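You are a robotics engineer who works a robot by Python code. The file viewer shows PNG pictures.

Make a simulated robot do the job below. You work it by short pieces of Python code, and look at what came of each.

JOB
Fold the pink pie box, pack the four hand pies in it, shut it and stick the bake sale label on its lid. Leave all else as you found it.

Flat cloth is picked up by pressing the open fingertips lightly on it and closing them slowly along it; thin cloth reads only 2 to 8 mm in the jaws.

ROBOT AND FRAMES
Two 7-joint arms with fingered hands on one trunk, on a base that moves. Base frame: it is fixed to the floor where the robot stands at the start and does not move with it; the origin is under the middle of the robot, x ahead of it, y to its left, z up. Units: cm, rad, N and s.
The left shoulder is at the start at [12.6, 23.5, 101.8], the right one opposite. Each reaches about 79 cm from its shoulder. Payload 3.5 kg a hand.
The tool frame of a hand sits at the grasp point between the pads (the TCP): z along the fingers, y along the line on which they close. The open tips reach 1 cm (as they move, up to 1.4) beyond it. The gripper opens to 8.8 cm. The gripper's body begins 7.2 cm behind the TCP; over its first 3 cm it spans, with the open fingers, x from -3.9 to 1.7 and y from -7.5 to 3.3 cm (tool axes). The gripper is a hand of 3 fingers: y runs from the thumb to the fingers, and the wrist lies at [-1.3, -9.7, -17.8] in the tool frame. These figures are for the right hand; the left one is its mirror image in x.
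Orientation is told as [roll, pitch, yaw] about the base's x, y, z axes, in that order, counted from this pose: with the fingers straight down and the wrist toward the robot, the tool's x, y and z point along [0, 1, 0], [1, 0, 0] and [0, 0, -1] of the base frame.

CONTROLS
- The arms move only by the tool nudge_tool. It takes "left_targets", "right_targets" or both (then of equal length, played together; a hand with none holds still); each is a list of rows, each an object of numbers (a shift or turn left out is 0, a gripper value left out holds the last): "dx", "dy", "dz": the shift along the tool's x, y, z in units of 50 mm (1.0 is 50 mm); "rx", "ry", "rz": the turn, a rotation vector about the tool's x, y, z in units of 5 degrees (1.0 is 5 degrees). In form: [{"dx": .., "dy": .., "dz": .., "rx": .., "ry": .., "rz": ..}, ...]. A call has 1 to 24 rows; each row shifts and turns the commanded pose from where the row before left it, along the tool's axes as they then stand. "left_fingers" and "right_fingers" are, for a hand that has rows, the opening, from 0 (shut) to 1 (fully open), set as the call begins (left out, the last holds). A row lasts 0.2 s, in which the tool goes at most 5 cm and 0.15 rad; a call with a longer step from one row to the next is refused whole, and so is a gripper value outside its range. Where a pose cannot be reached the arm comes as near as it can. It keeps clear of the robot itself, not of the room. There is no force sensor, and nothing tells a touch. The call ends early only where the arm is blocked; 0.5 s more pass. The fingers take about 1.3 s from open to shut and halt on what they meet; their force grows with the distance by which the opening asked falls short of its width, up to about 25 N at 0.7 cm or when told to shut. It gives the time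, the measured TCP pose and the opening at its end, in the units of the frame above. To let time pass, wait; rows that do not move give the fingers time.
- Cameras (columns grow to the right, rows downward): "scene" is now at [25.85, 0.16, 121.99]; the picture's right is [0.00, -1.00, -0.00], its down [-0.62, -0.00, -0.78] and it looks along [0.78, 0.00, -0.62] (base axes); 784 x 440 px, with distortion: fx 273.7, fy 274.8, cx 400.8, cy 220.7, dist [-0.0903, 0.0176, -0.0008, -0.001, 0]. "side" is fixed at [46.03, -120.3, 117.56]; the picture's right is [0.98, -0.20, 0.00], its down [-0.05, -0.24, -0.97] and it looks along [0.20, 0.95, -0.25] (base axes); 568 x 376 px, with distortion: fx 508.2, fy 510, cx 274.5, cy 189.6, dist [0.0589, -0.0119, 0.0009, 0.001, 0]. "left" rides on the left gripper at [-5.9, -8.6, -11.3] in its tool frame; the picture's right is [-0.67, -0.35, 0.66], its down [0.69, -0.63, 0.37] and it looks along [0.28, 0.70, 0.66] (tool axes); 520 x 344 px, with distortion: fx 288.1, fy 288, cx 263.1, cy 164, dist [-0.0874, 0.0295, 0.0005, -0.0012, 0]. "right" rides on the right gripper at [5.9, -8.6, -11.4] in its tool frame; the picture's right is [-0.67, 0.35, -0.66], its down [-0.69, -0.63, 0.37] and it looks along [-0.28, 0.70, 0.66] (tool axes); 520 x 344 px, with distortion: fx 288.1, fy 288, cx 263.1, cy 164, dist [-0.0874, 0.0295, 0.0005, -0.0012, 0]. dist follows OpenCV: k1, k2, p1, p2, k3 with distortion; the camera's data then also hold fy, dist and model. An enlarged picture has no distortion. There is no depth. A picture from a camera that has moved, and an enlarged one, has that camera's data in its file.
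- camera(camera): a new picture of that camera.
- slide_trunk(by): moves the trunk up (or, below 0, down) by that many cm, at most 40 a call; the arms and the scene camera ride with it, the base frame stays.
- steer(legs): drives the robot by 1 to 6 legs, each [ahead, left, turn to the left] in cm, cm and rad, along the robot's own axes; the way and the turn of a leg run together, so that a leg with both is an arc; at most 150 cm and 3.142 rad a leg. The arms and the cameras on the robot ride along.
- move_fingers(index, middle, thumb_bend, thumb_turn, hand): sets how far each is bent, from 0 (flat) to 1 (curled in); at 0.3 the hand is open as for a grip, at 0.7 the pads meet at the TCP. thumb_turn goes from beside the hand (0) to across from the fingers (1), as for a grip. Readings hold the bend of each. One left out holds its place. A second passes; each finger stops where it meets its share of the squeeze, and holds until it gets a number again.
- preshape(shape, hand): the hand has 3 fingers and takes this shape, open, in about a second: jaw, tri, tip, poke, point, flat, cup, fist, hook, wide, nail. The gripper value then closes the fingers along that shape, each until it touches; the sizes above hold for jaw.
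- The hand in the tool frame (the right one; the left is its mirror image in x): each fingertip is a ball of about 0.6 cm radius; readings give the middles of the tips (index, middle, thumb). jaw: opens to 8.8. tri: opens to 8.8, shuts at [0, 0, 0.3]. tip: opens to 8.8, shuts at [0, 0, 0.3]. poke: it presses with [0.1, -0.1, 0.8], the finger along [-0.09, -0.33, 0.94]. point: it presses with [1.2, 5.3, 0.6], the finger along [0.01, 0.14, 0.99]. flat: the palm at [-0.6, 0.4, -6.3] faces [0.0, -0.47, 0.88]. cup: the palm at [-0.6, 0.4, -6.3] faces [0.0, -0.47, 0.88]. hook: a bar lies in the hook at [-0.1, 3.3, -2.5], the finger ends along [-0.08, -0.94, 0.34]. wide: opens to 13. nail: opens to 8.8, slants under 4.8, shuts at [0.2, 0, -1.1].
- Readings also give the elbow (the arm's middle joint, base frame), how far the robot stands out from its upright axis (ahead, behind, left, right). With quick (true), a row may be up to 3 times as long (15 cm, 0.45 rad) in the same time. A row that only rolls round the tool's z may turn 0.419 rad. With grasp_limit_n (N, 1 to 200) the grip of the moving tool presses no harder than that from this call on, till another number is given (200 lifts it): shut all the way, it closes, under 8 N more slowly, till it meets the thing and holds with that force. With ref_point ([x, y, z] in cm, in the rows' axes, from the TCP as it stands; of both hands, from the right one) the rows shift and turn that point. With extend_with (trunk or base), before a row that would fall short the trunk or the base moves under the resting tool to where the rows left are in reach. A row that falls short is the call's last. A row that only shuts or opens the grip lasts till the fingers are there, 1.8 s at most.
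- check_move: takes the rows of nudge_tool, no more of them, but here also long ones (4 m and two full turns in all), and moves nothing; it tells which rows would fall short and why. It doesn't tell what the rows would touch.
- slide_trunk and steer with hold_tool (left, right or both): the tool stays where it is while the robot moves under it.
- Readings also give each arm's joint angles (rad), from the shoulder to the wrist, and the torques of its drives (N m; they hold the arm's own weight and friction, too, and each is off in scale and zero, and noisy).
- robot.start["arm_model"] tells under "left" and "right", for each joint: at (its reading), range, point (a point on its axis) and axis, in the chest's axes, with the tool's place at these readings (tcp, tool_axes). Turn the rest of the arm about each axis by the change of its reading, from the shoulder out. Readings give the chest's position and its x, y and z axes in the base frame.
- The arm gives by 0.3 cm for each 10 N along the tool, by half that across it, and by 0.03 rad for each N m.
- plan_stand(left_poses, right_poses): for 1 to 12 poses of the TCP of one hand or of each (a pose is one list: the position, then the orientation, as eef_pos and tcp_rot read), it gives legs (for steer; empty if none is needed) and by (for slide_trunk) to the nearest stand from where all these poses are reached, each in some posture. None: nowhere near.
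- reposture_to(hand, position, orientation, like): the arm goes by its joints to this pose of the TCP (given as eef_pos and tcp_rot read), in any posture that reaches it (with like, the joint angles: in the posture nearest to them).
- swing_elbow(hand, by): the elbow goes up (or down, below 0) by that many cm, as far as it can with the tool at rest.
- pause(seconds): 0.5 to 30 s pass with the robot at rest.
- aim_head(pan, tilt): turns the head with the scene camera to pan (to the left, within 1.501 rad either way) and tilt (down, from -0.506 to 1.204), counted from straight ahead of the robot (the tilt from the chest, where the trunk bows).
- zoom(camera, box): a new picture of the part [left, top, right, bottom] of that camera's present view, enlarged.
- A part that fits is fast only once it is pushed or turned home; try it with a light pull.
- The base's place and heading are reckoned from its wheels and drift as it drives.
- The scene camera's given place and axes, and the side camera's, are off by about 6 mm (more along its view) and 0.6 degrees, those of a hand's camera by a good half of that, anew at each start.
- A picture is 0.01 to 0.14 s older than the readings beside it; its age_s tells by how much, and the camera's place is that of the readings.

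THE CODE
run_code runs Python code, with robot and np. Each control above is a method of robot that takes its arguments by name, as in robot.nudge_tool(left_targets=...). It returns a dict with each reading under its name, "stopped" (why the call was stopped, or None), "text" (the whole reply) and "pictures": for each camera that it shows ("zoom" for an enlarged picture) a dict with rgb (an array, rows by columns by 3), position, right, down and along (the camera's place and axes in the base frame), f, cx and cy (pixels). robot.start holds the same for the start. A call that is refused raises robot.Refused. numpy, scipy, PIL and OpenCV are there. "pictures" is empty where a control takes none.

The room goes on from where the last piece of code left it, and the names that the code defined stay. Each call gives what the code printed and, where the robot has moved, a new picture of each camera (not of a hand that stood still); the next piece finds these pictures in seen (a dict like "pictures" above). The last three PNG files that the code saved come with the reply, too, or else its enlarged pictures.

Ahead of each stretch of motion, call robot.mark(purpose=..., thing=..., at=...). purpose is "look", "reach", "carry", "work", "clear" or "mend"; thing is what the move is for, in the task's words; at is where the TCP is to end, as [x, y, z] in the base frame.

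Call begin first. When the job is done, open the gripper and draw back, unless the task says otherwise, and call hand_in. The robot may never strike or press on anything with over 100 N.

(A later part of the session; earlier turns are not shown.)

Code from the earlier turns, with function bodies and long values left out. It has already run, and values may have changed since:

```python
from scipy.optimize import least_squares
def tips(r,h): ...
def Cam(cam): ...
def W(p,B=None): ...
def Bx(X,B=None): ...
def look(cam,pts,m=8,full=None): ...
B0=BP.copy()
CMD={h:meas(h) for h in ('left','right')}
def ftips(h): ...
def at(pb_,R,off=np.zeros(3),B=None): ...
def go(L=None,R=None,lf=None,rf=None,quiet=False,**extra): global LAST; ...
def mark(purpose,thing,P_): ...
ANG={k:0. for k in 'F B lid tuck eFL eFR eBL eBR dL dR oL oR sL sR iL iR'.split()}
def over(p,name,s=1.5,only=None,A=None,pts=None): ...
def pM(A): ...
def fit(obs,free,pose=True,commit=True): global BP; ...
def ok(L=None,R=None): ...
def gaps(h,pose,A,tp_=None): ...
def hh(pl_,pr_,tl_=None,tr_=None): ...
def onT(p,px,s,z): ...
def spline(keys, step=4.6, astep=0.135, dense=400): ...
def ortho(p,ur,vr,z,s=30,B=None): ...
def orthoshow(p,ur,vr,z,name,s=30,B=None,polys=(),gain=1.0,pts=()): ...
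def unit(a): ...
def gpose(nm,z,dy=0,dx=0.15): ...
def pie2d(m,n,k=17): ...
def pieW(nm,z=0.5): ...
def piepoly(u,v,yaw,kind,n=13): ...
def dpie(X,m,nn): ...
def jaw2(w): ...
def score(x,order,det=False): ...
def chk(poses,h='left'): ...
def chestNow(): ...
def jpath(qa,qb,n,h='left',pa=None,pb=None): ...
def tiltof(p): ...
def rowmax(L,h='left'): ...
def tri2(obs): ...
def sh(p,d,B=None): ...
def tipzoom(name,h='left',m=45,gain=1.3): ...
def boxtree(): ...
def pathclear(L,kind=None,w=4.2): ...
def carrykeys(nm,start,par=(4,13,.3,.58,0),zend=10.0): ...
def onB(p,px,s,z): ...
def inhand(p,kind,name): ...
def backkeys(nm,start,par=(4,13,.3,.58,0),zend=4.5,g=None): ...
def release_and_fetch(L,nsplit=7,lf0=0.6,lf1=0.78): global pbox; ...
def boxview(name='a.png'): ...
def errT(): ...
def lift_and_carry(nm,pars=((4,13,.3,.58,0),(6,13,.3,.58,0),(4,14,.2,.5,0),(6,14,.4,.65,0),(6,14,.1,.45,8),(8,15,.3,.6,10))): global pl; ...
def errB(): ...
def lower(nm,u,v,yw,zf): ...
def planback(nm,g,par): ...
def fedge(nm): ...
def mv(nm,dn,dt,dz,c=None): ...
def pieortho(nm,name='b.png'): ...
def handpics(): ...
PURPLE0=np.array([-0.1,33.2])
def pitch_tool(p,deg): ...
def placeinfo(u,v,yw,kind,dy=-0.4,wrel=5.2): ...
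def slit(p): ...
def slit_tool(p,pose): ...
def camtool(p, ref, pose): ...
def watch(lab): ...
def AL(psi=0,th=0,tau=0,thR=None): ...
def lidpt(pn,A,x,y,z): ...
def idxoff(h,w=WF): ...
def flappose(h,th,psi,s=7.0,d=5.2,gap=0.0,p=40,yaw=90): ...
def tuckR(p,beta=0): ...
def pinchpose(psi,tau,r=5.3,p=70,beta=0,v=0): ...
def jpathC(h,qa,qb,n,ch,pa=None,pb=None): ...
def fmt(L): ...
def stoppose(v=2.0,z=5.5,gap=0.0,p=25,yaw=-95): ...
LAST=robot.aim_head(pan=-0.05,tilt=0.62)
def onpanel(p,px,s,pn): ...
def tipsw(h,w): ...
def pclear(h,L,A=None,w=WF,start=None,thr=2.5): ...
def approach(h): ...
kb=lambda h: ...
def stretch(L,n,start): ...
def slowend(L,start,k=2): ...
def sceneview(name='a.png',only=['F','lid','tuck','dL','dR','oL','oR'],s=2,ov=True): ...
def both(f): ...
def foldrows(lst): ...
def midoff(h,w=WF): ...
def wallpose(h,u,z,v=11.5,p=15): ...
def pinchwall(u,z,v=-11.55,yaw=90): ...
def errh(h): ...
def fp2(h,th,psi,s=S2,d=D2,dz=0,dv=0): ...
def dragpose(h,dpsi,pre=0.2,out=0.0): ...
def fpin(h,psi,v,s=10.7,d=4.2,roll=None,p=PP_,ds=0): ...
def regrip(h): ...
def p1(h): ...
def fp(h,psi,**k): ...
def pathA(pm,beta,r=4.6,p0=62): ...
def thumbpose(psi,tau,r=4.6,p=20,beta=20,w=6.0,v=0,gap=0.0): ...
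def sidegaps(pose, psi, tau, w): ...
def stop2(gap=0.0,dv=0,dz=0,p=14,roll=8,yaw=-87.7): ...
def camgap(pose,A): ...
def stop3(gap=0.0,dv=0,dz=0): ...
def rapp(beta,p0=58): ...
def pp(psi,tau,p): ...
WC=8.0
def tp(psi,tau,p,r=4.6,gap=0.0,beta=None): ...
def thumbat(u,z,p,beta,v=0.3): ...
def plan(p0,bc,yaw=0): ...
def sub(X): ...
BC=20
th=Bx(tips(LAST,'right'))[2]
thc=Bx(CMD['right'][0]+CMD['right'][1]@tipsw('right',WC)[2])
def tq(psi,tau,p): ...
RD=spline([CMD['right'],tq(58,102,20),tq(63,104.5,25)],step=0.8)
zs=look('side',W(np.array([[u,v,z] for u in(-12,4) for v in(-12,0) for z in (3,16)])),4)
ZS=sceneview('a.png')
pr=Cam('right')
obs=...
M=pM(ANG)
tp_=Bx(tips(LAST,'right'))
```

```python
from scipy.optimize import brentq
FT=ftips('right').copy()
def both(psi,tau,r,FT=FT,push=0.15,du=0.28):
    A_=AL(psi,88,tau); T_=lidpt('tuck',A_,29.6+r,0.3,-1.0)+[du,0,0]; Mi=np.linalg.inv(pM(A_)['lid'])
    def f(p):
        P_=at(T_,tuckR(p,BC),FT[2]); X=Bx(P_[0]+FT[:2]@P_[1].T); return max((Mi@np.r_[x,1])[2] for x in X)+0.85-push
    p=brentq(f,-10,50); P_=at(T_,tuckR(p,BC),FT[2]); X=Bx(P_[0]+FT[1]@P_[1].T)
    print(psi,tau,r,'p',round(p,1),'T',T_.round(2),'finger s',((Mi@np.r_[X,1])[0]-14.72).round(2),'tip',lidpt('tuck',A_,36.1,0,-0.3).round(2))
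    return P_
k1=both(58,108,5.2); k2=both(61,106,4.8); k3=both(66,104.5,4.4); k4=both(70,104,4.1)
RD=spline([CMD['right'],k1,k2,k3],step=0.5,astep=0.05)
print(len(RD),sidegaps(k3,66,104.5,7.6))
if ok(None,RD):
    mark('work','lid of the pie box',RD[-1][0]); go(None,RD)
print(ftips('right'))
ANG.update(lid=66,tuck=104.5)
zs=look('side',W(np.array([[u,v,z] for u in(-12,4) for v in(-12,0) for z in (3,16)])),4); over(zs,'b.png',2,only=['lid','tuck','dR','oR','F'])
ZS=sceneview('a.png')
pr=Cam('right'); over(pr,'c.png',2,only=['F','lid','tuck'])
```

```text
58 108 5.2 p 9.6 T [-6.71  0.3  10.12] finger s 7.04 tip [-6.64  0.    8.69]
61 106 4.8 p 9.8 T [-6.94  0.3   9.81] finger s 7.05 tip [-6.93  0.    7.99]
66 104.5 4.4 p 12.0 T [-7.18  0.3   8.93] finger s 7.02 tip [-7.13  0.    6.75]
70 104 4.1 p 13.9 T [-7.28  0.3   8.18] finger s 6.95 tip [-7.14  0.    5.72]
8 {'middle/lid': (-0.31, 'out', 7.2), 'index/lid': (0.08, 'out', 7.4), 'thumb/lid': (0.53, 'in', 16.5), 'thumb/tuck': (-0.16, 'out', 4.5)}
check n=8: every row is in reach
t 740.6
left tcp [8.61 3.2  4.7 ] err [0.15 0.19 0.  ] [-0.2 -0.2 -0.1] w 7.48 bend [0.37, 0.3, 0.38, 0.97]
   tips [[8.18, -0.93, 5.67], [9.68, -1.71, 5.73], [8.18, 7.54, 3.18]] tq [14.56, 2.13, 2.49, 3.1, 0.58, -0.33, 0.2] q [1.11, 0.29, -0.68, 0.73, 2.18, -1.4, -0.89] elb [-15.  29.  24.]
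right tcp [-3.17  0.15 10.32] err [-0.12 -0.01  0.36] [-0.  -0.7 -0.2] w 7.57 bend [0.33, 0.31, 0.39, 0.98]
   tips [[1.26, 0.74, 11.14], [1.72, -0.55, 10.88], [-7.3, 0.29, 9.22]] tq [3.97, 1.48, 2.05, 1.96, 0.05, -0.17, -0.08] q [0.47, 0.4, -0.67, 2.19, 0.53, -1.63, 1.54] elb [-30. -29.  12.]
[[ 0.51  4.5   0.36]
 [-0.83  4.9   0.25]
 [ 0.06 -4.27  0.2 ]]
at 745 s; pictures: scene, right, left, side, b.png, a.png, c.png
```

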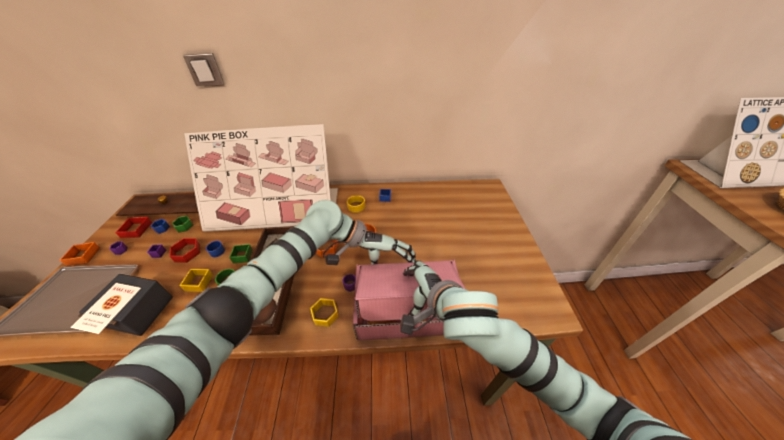

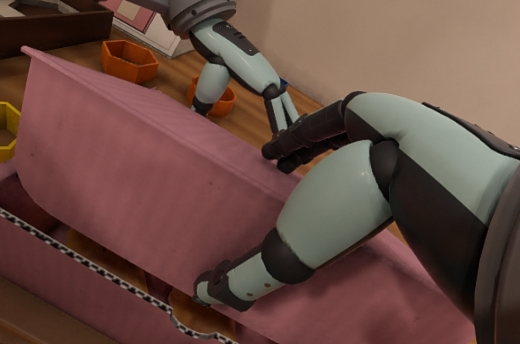

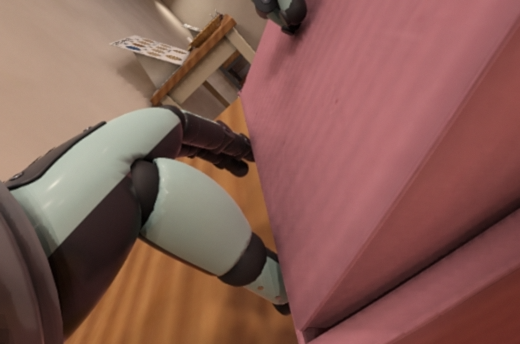

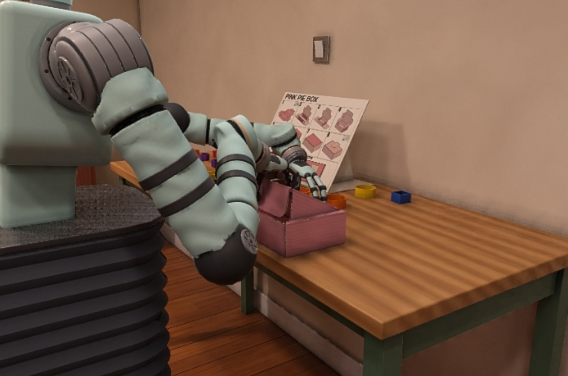

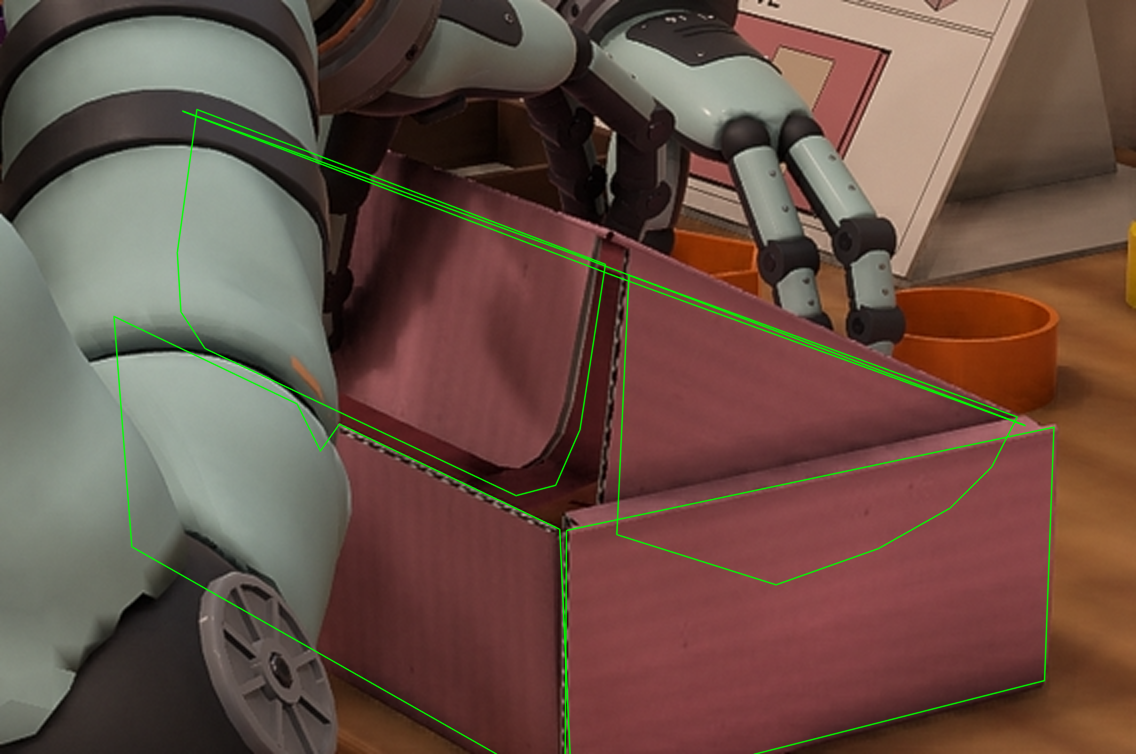

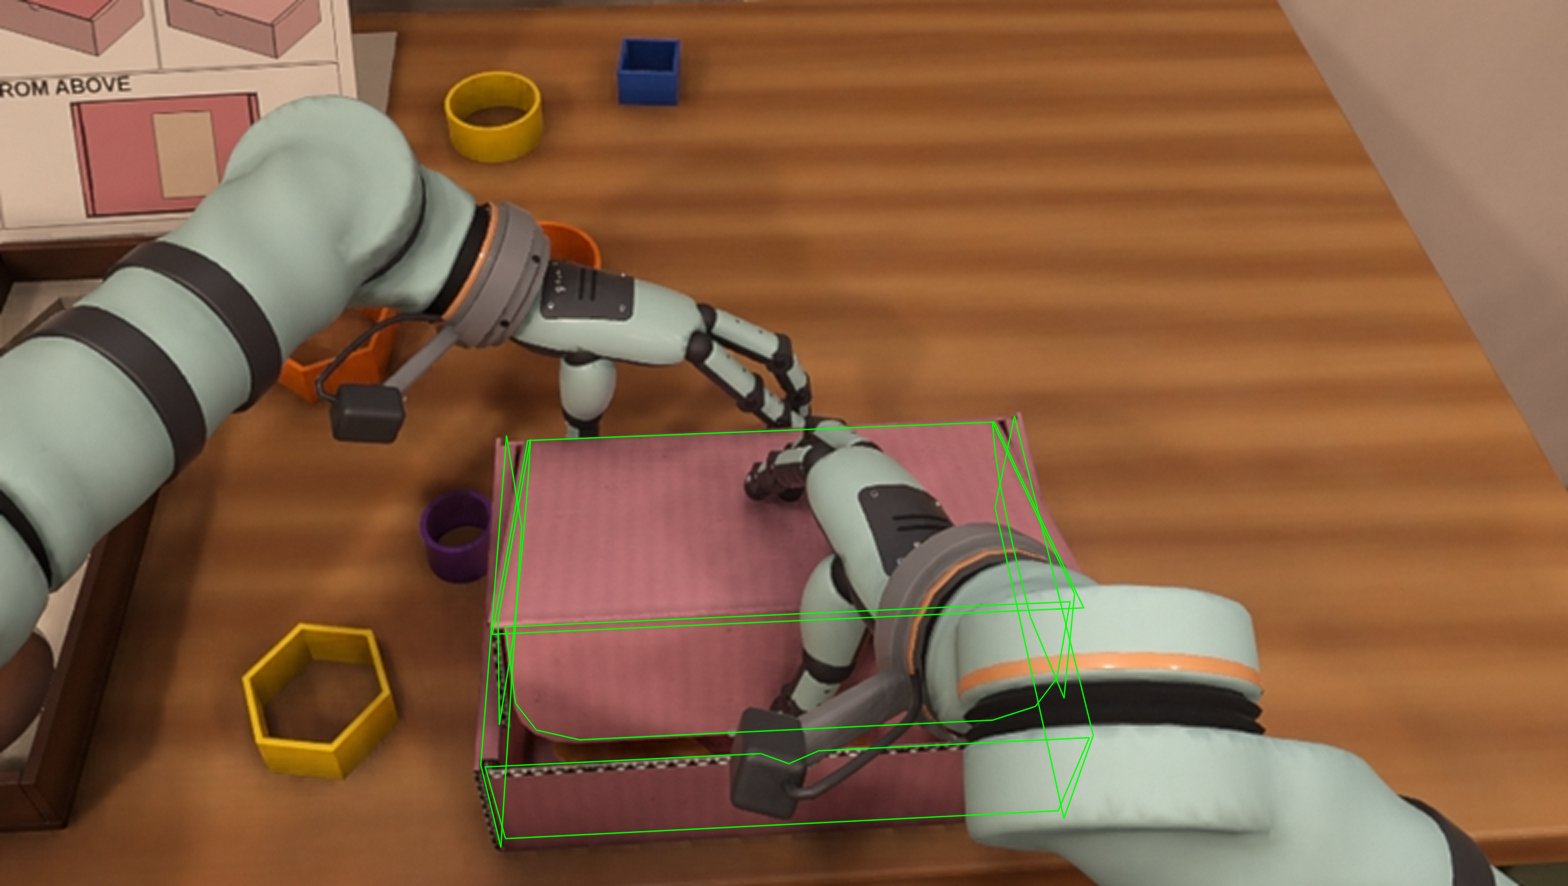

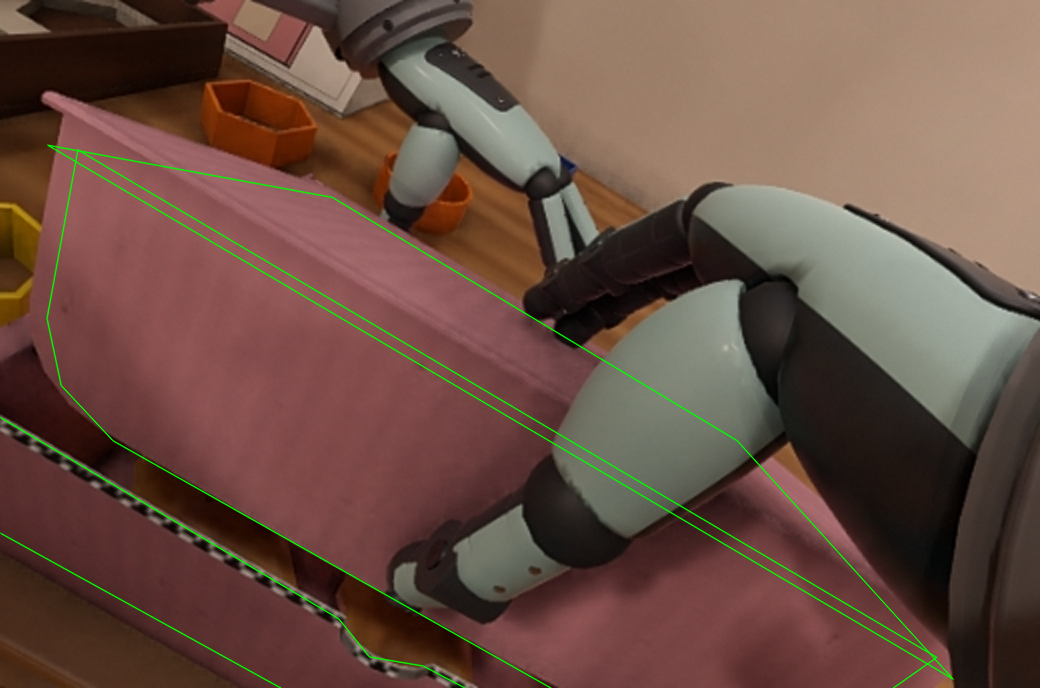

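```python
obs=[(ZS,2,[('oL',(-7.8,11.9,-0.15),(495,847)),('oL',(-7.8,18.95,-0.15),(480,771)),('lid',(29.6,10.75,-0.15),(490,624)),('tuck',(36.1,8,-0.3),(572,742)),('lid',(14.72,10.72,-0.15),(524,442)),('lid',(14.72,-10.72,-0.15),(997,419))]),
     (pr,2,[('lid',(29.6,10.75,-0.15),(46,98)),('tuck',(36.1,8,-0.3),(104,432))])]
fit(obs,['lid','tuck'])
print('tip',lidpt('tuck',ANG,36.1,0,-0.3).round(2),'thumb',Bx(tips(LAST,'right'))[2].round(2),'cmd',Bx(CMD['right'][0]+CMD['right'][1]@FT[2]).round(2))
k4=both(68,105,4.3,push=0.4,du=0.2); k5=both(71.5,104,3.8,push=0.5,du=0.2)
RD=spline([CMD['right'],k4,k5],step=0.4,astep=0.05)
print(len(RD),gaps('right',k5,AL(71.5,88,104),FT))
if ok(None,RD):
    mark('work','lid of the pie box',RD[-1][0]); go(None,RD)
print(ftips('right'))
ANG.update(lid=71,tuck=104)
zs=look('side',W(np.array([[u,v,z] for u in(-12,4) for v in(-12,0) for z in (3,16)])),4); over(zs,'b.png',2,only=[])
ZS=sceneview('a.png')
pr=Cam('right'); over(pr,'c.png',2,only=['F','lid','tuck'])
```

```text
pose in T [-6.37 12.05  0.  ] rot -0.1 {'lid': 63.5, 'tuck': 105.7} res [0.16 0.17 0.16 0.21 0.09 0.19 0.19 0.08]
tip [-7.    0.    7.36] thumb [-7.12  0.28  9.22] cmd [-6.99  0.29  8.93]
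68 105 4.3 p 11.6 T [-7.27  0.3   8.49] finger s 6.88 tip [-7.06  0.    6.22]
71.5 104 3.8 p 10.8 T [-7.37  0.3   8.08] finger s 6.75 tip [-7.1   0.    5.33]
3 {'middle/lid': -0.16, 'index/lid': 0.11, 'thumb/tuck': 0.12, 'thumb/lid': 0.56}
check n=3: every row is in reach
t 746.3
left tcp [8.69 3.18 4.64] err [ 0.04  0.23 -0.06] [-0.1 -0.2 -0.1] w 8.53 bend [0.32, 0.3, 0.3, 0.97]
   tips [[8.34, -1.62, 6.1], [9.75, -1.73, 5.67], [8.59, 7.9, 3.01]] tq [15.79, 2.84, 3.18, 2.97, 0.52, 0.08, 0.08] q [1.11, 0.29, -0.68, 0.73, 2.18, -1.4, -0.89] elb [-14.  29.  24.]
right tcp [-3.23  0.07  9.35] err [-0.01 -0.09  0.32] [-0.1 -0.9  0. ] w 7.38 bend [0.34, 0.34, 0.38, 0.98]
   tips [[1.21, 0.68, 10.1], [1.41, -0.71, 9.73], [-7.56, 0.15, 8.23]] tq [2.8, 0.45, 1.4, 1.74, 0.45, -0.1, 0.11] q [0.45, 0.4, -0.68, 2.17, 0.52, -1.61, 1.53] elb [-31. -29.  12.]
[[ 0.51  4.5   0.36]
 [-0.93  4.61  0.27]
 [ 0.   -4.47  0.23]]
at 749 s; pictures: scene, right, side, b.png, a.png, c.png
```

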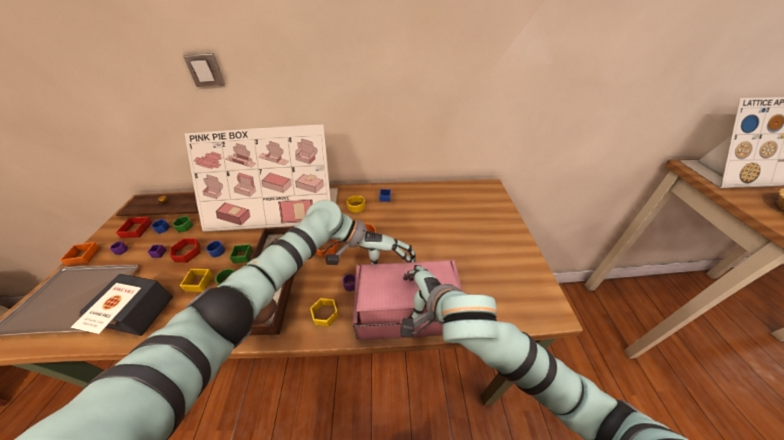

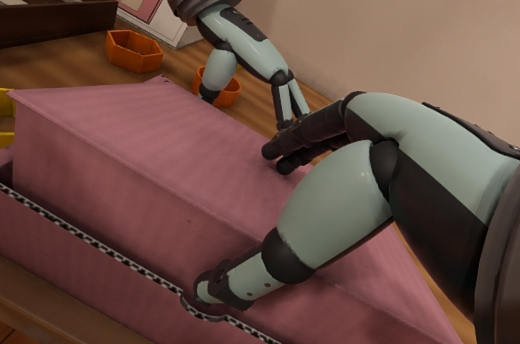

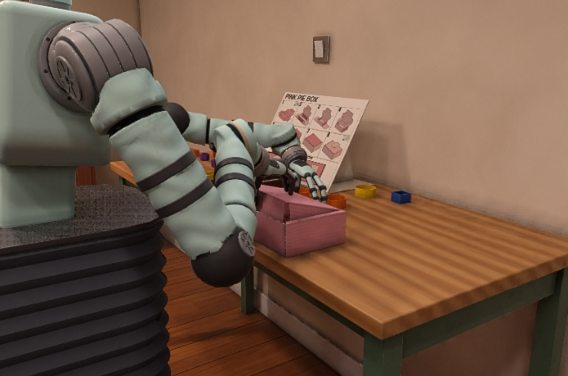

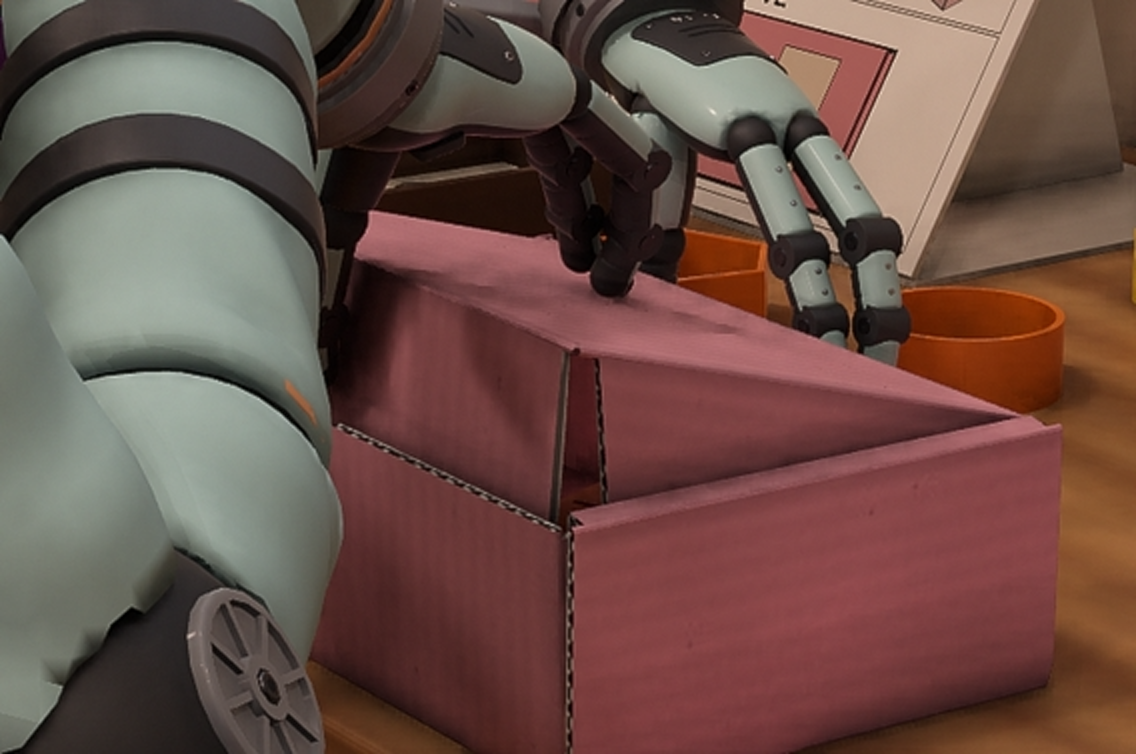

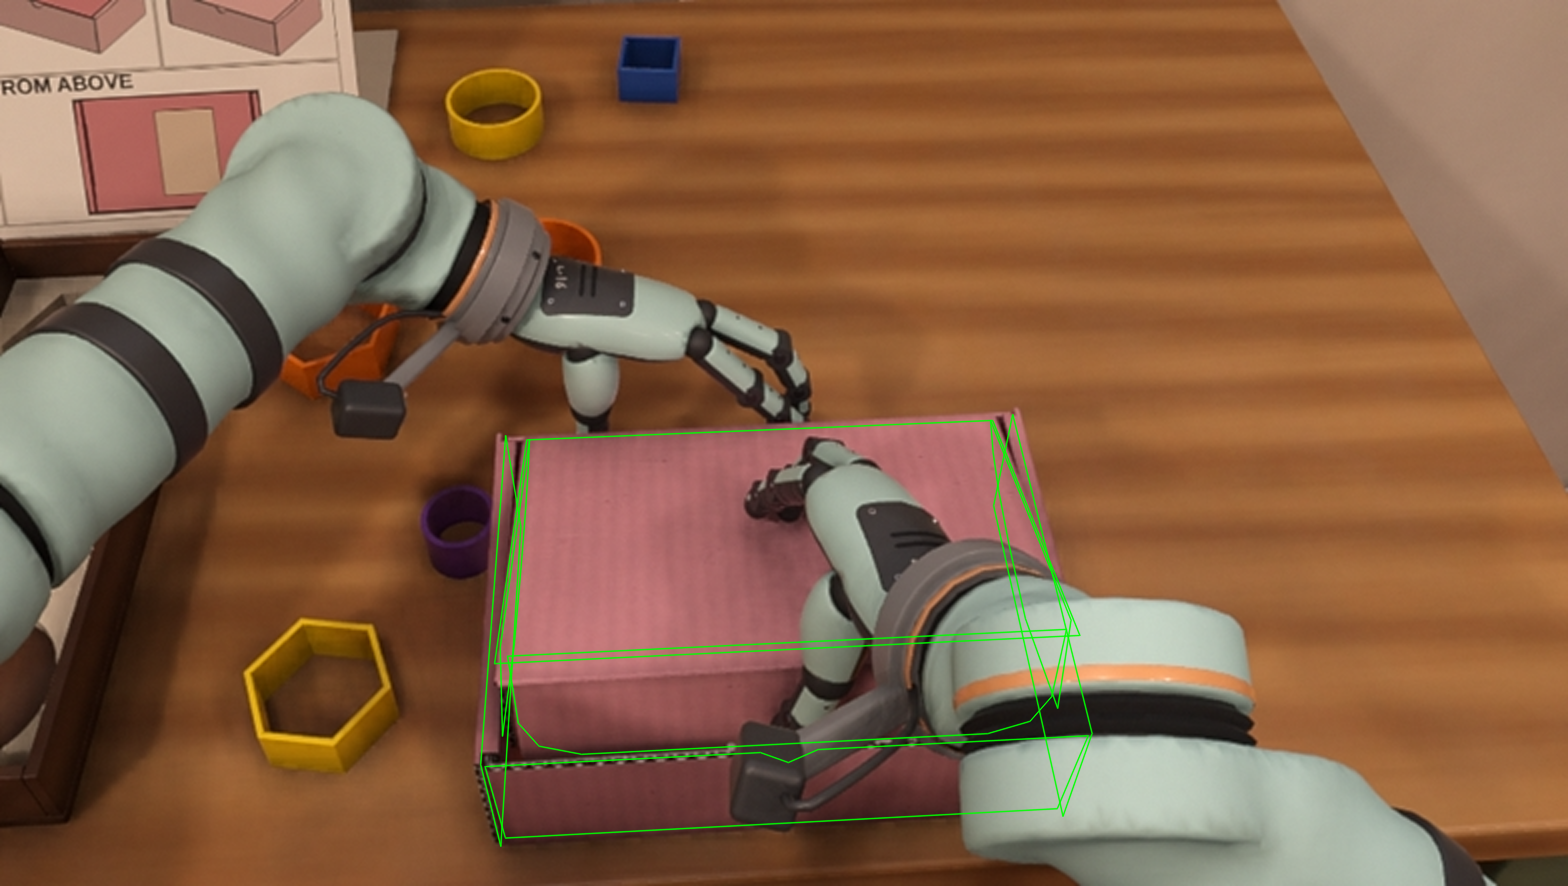

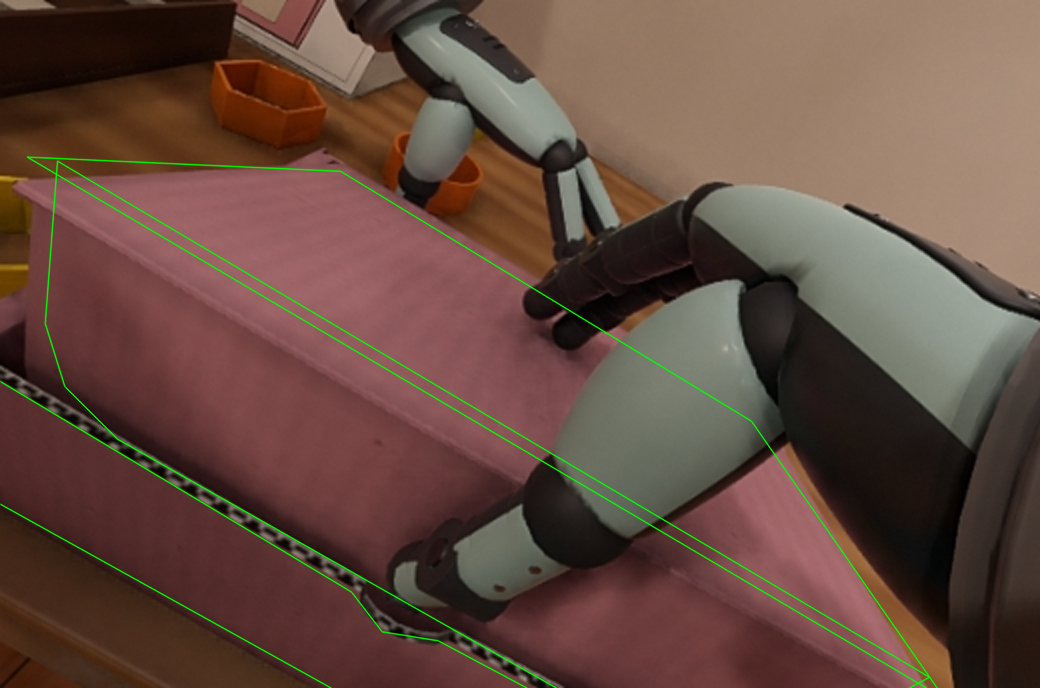

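```python
FO=np.array([[0.5,4.9,0.2],[-0.9,5.0,0.3],[0,-5,0.1]])
def lidpress(psi,p,s,push,beta=BC,FO=FO): return at(lidpt('lid',AL(psi,88,90),14.72+s,-0.65,-0.85+push),tuckR(p,beta),FO[1])
Mi=np.linalg.inv(pM(AL(74,88,100))['lid']); print((Mi@np.r_[Bx(tips(LAST,'right'))[1],1])[:3]-[14.72,0,0],(Mi@np.r_[Bx(CMD['right'][0]+CMD['right'][1]@ftips('right')[1]),1])[:3]-[14.72,0,0])
keys=[CMD['right'],lidpress(76,9,6.8,0.1,18),lidpress(84,3,6.8,0.2,14),lidpress(92,-4,6.8,0.3,10)]
RD=spline(keys,step=0.5,astep=0.06); RD.append(RD[-1])
print(len(RD),[Bx(k[0]+k[1]@FO[2]).round(2).tolist() for k in keys],Bx(keys[-1][0]+FO@keys[-1][1].T).round(2))
print(chk(RD,'right'),hh(CMD['left'],keys[-1],ftips('left'),FO))
```

```text
[ 6.807 -0.705 -1.029] [ 6.685 -0.622 -0.656]
7 [[-8.11, 0.19, 8.0], [-8.7, 0.14, 8.13], [-9.03, 0.17, 8.1], [-9.08, 0.2, 8.22]] [[ 0.8   0.71  7.52]
 [ 0.87 -0.65  7.17]
 [-9.08  0.2   8.22]]
ok (5.92, 'index', 'middle')
at 749 s; pictures: scene, side
```

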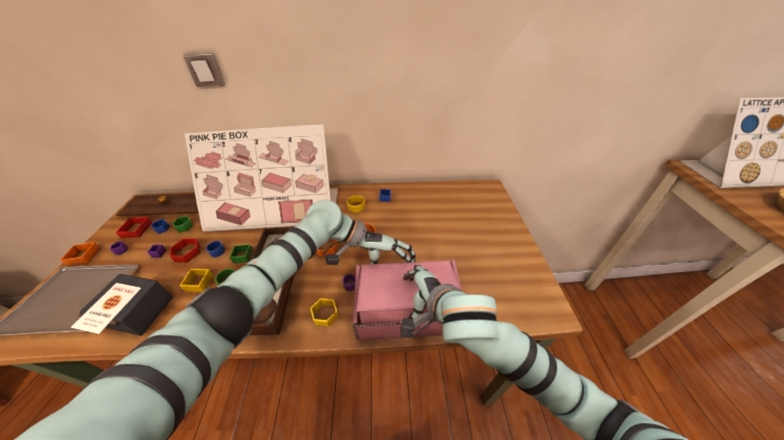

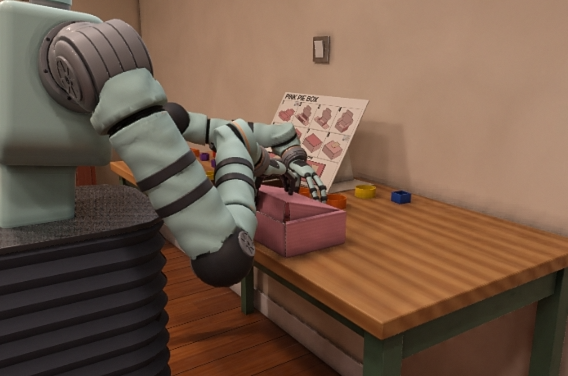

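```python
TQ0=np.array(LAST['right_joint torques'])
mark('work','lid of the pie box',RD[-1][0]); go(None,RD,rf=1.0)
print(ftips('right'))
ANG.update(lid=90,tuck=90,dL=90,dR=90)
zs=look('side',W(np.array([[u,v,z] for u in(-12,8) for v in(-12,0) for z in (3,14)])),4); over(zs,'b.png',2,only=[])
ZS=sceneview('a.png',ov=False)
pr=Cam('right'); over(pr,'c.png',2,only=['F','lid'])
```

```text
t 750.1
left tcp [8.64 3.2  4.65] err [-0.01  0.25 -0.05] [-0.2 -0.2 -0.1] w 8.75 bend [0.3, 0.3, 0.3, 0.97]
   tips [[8.29, -1.6, 6.11], [9.7, -1.71, 5.68], [8.55, 7.92, 3.02]] tq [15.63, 2.89, 3.23, 2.95, 0.49, 0.02, 0.07] q [1.11, 0.29, -0.68, 0.74, 2.17, -1.4, -0.89] elb [-15.  29.  24.]
right tcp [-4.19  0.16  8.5 ] err [-0.11 -0.03  0.53] [-0.3 -0.7  0.3] w 8.23 bend [0.3, 0.31, 0.34, 0.97]
   tips [[0.85, 0.75, 8.11], [0.79, -0.81, 7.81], [-9.15, 0.09, 8.72]] tq [3.52, 0.05, 1.54, 1.24, 0.5, -0.12, 0.05] q [0.55, 0.25, -0.6, 2.07, 0.87, -2.12, 1.62] elb [-28. -24.  12.]
[[ 0.54  5.06  0.2 ]
 [-1.04  5.01  0.23]
 [-0.05 -4.96  0.06]]
at 750 s; pictures: scene, right, side, b.png, a.png, c.png
```

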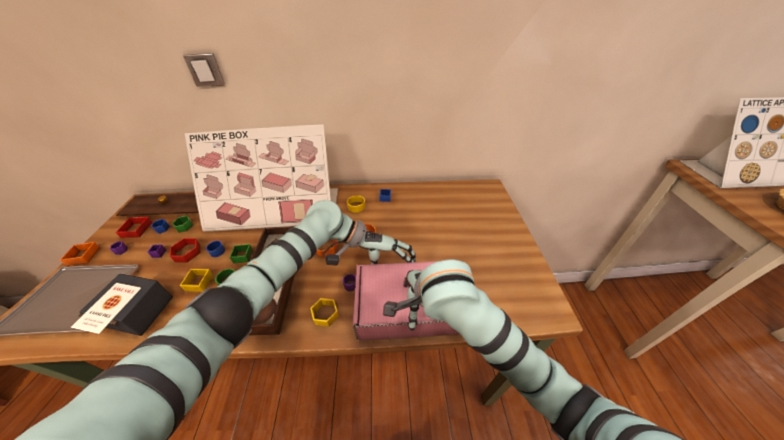

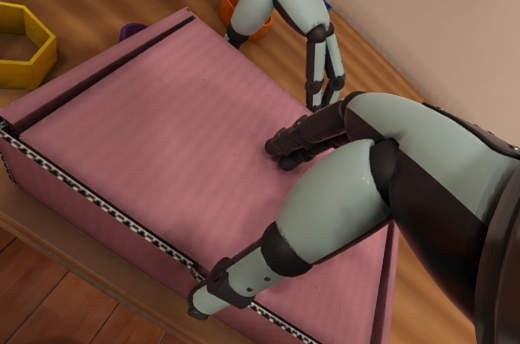

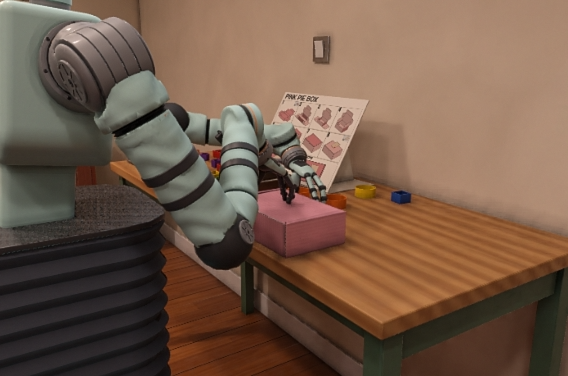

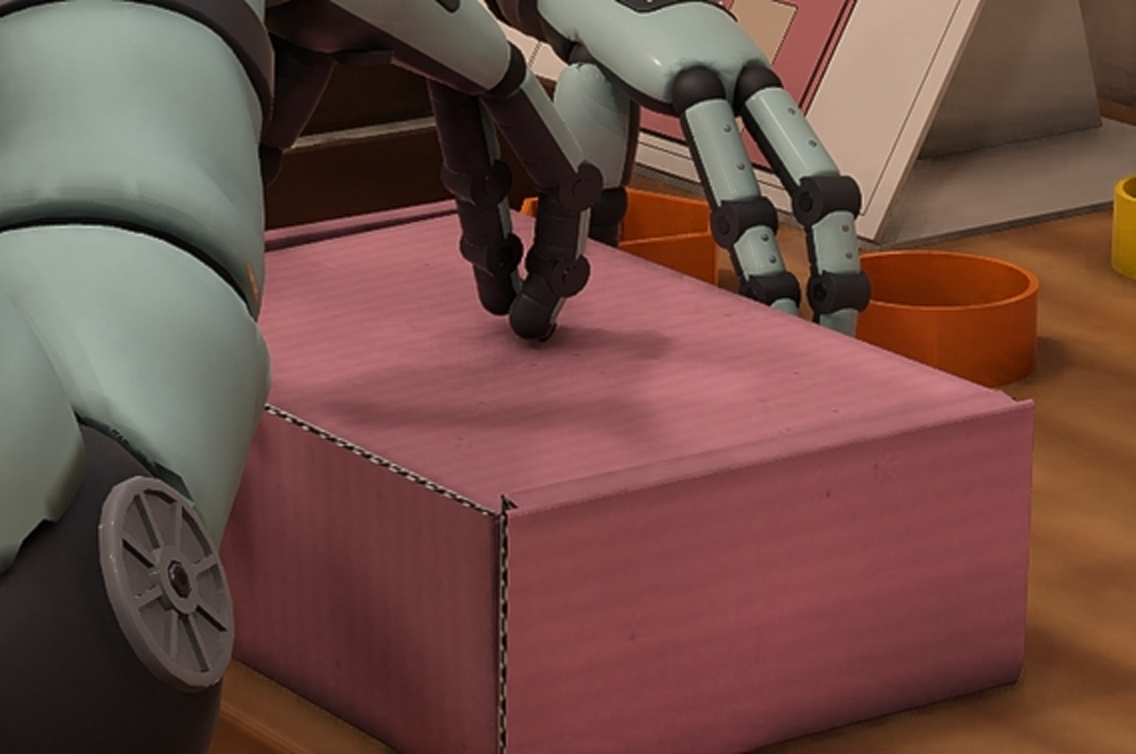

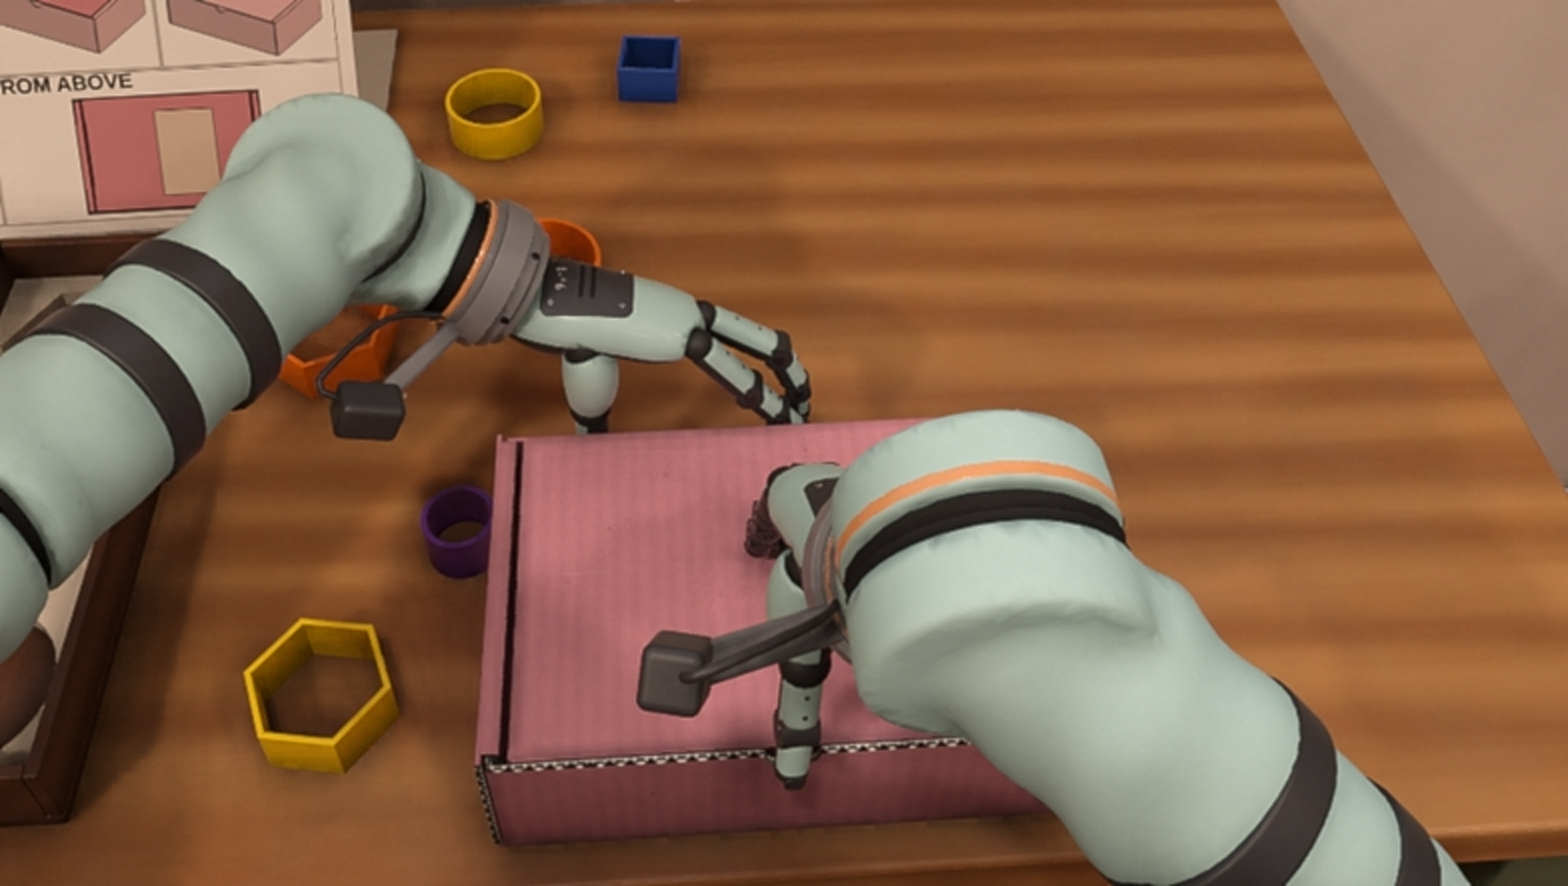

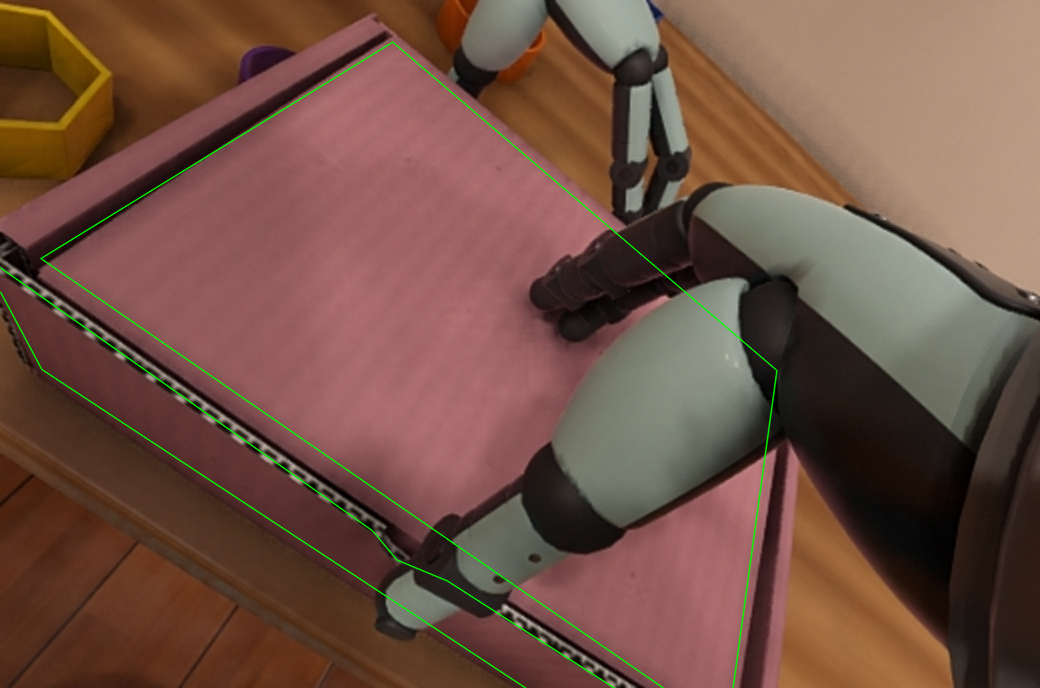

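```python
print(PURPLE0)
zl=look('side',W(np.array([[u,v,z] for u in(-20,4) for v in(68,90) for z in (0,10)]),B0),3); over(zl,'a.png',2,only=[])
zc=look('scene',W(np.array([[u,v,z] for u in(-16,4) for v in(68,90) for z in (0,9)]),B0),3); over(zc,'b.png',1.5,only=[])
zp=look('scene',W(np.array([[u,v,z] for u in(-12,6) for v in(20,40) for z in (0,7)]),B0),3); over(zp,'c.png',1.5,only=[])
```

```text
[-0.1 33.2]
at 750 s; pictures: a.png, b.png, c.png
```

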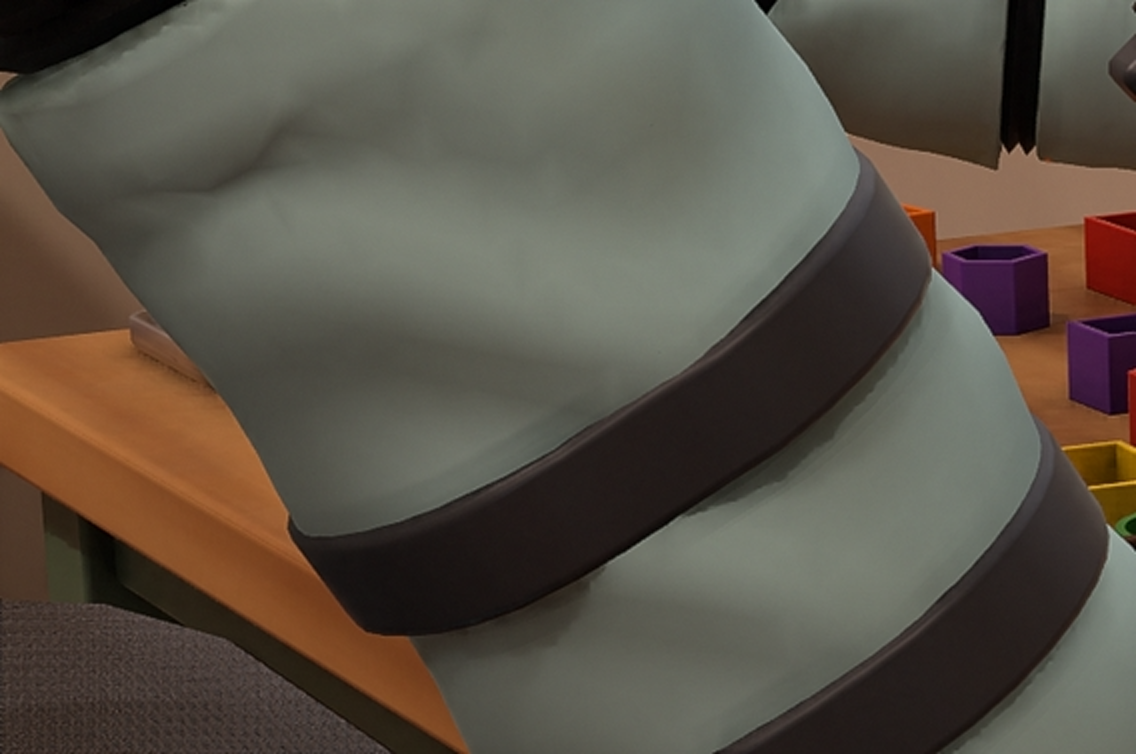

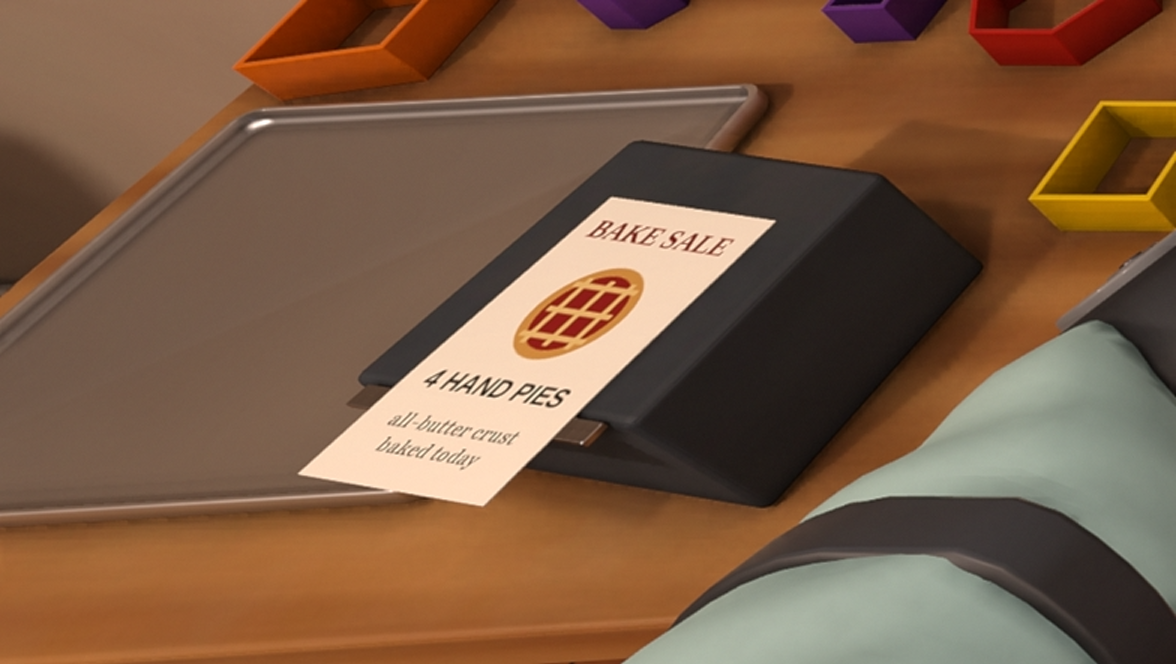

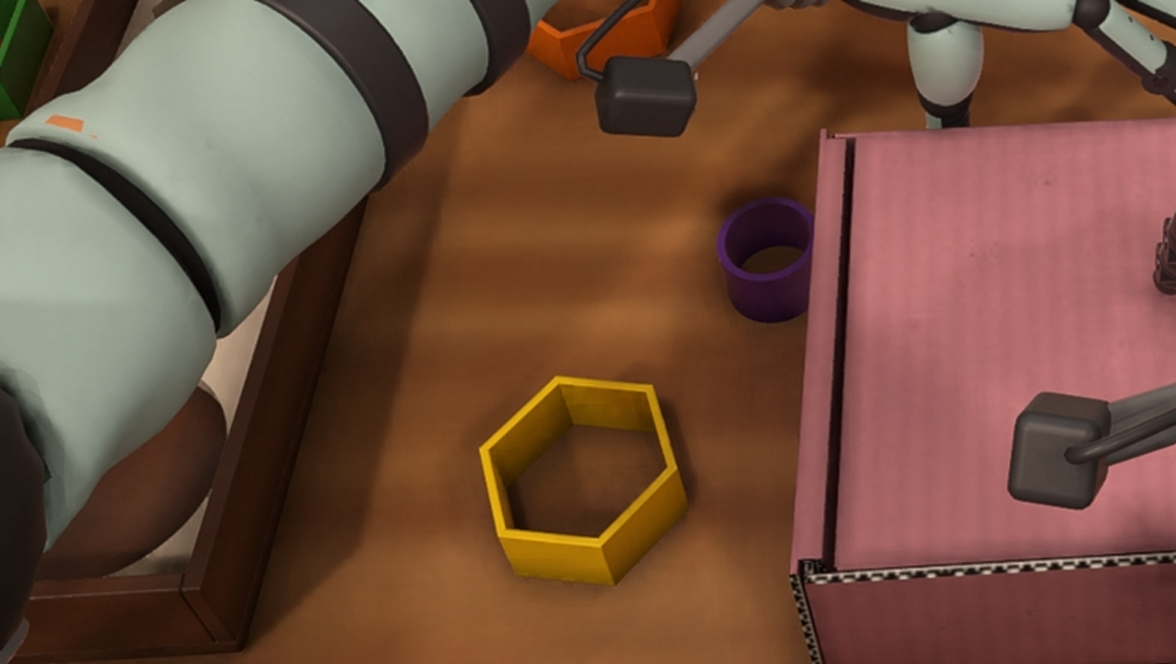

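```python
for h_ in (2.5,2.75,3.0):
    P_=np.array([onT(zp,px,1.5,h_) for px in[(716,243),(778,198),(768,284),(730,212),(733,274)]])[:,:2]
    s_=least_squares(lambda x:np.linalg.norm(P_-x[:2],axis=1)-x[2],[0,26,1.8]); print(h_,s_.x.round(2),onT(zp,(773,322),1.5,-0.25).round(2))
hexp=np.array([onT(zp,px,1.5,2.75) for px in[(556,377),(652,386),(678,470),(604,543),(499,535),(480,450)]]); print('hex',hexp.mean(0).round(2),hexp.round(1).tolist())
print([onT(zc,px,1.5,7.3).round(1) for px in[(611,197),(776,220),(484,506),(298,473)]])
print('dispenser top',[onT(zc,px,1.5,7.25).round(1) for px in[(636,141),(882,175),(630,427),(359,379)]],'base',[onT(zc,px,1.5,-0.25).round(1) for px in[(982,266),(767,507)]])
```

```text
2.5 [ 0.25 26.3   1.8 ] [-1.31 26.32 -0.25]
2.75 [ 0.07 26.25  1.79] [-1.31 26.32 -0.25]
3.0 [-0.1  26.21  1.78] [-1.31 26.32 -0.25]
hex [-7.92 31.54  2.75] [[-5.0, 32.7, 2.8], [-5.5, 29.5, 2.8], [-8.5, 28.4, 2.8], [-10.8, 30.3, 2.8], [-10.4, 33.6, 2.8], [-7.5, 34.7, 2.8]]
[array([-2.4, 82.6,  7.3]), array([-3.9, 75.2,  7.3]), array([-15.1,  77.4,   7.3]), array([-13.6,  84.9,   7.3])]
dispenser top [array([ 0.4, 83.7,  7.2]), array([-1.9, 72.3,  7.2]), array([-12.5,  74.5,   7.2]), array([-10. ,  85.9,   7.2])] base [array([-1.6, 72.9, -0.2]), array([-12.2,  75. ,  -0.2])]
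at 750 s; pictures: none, as the robot has not moved
```

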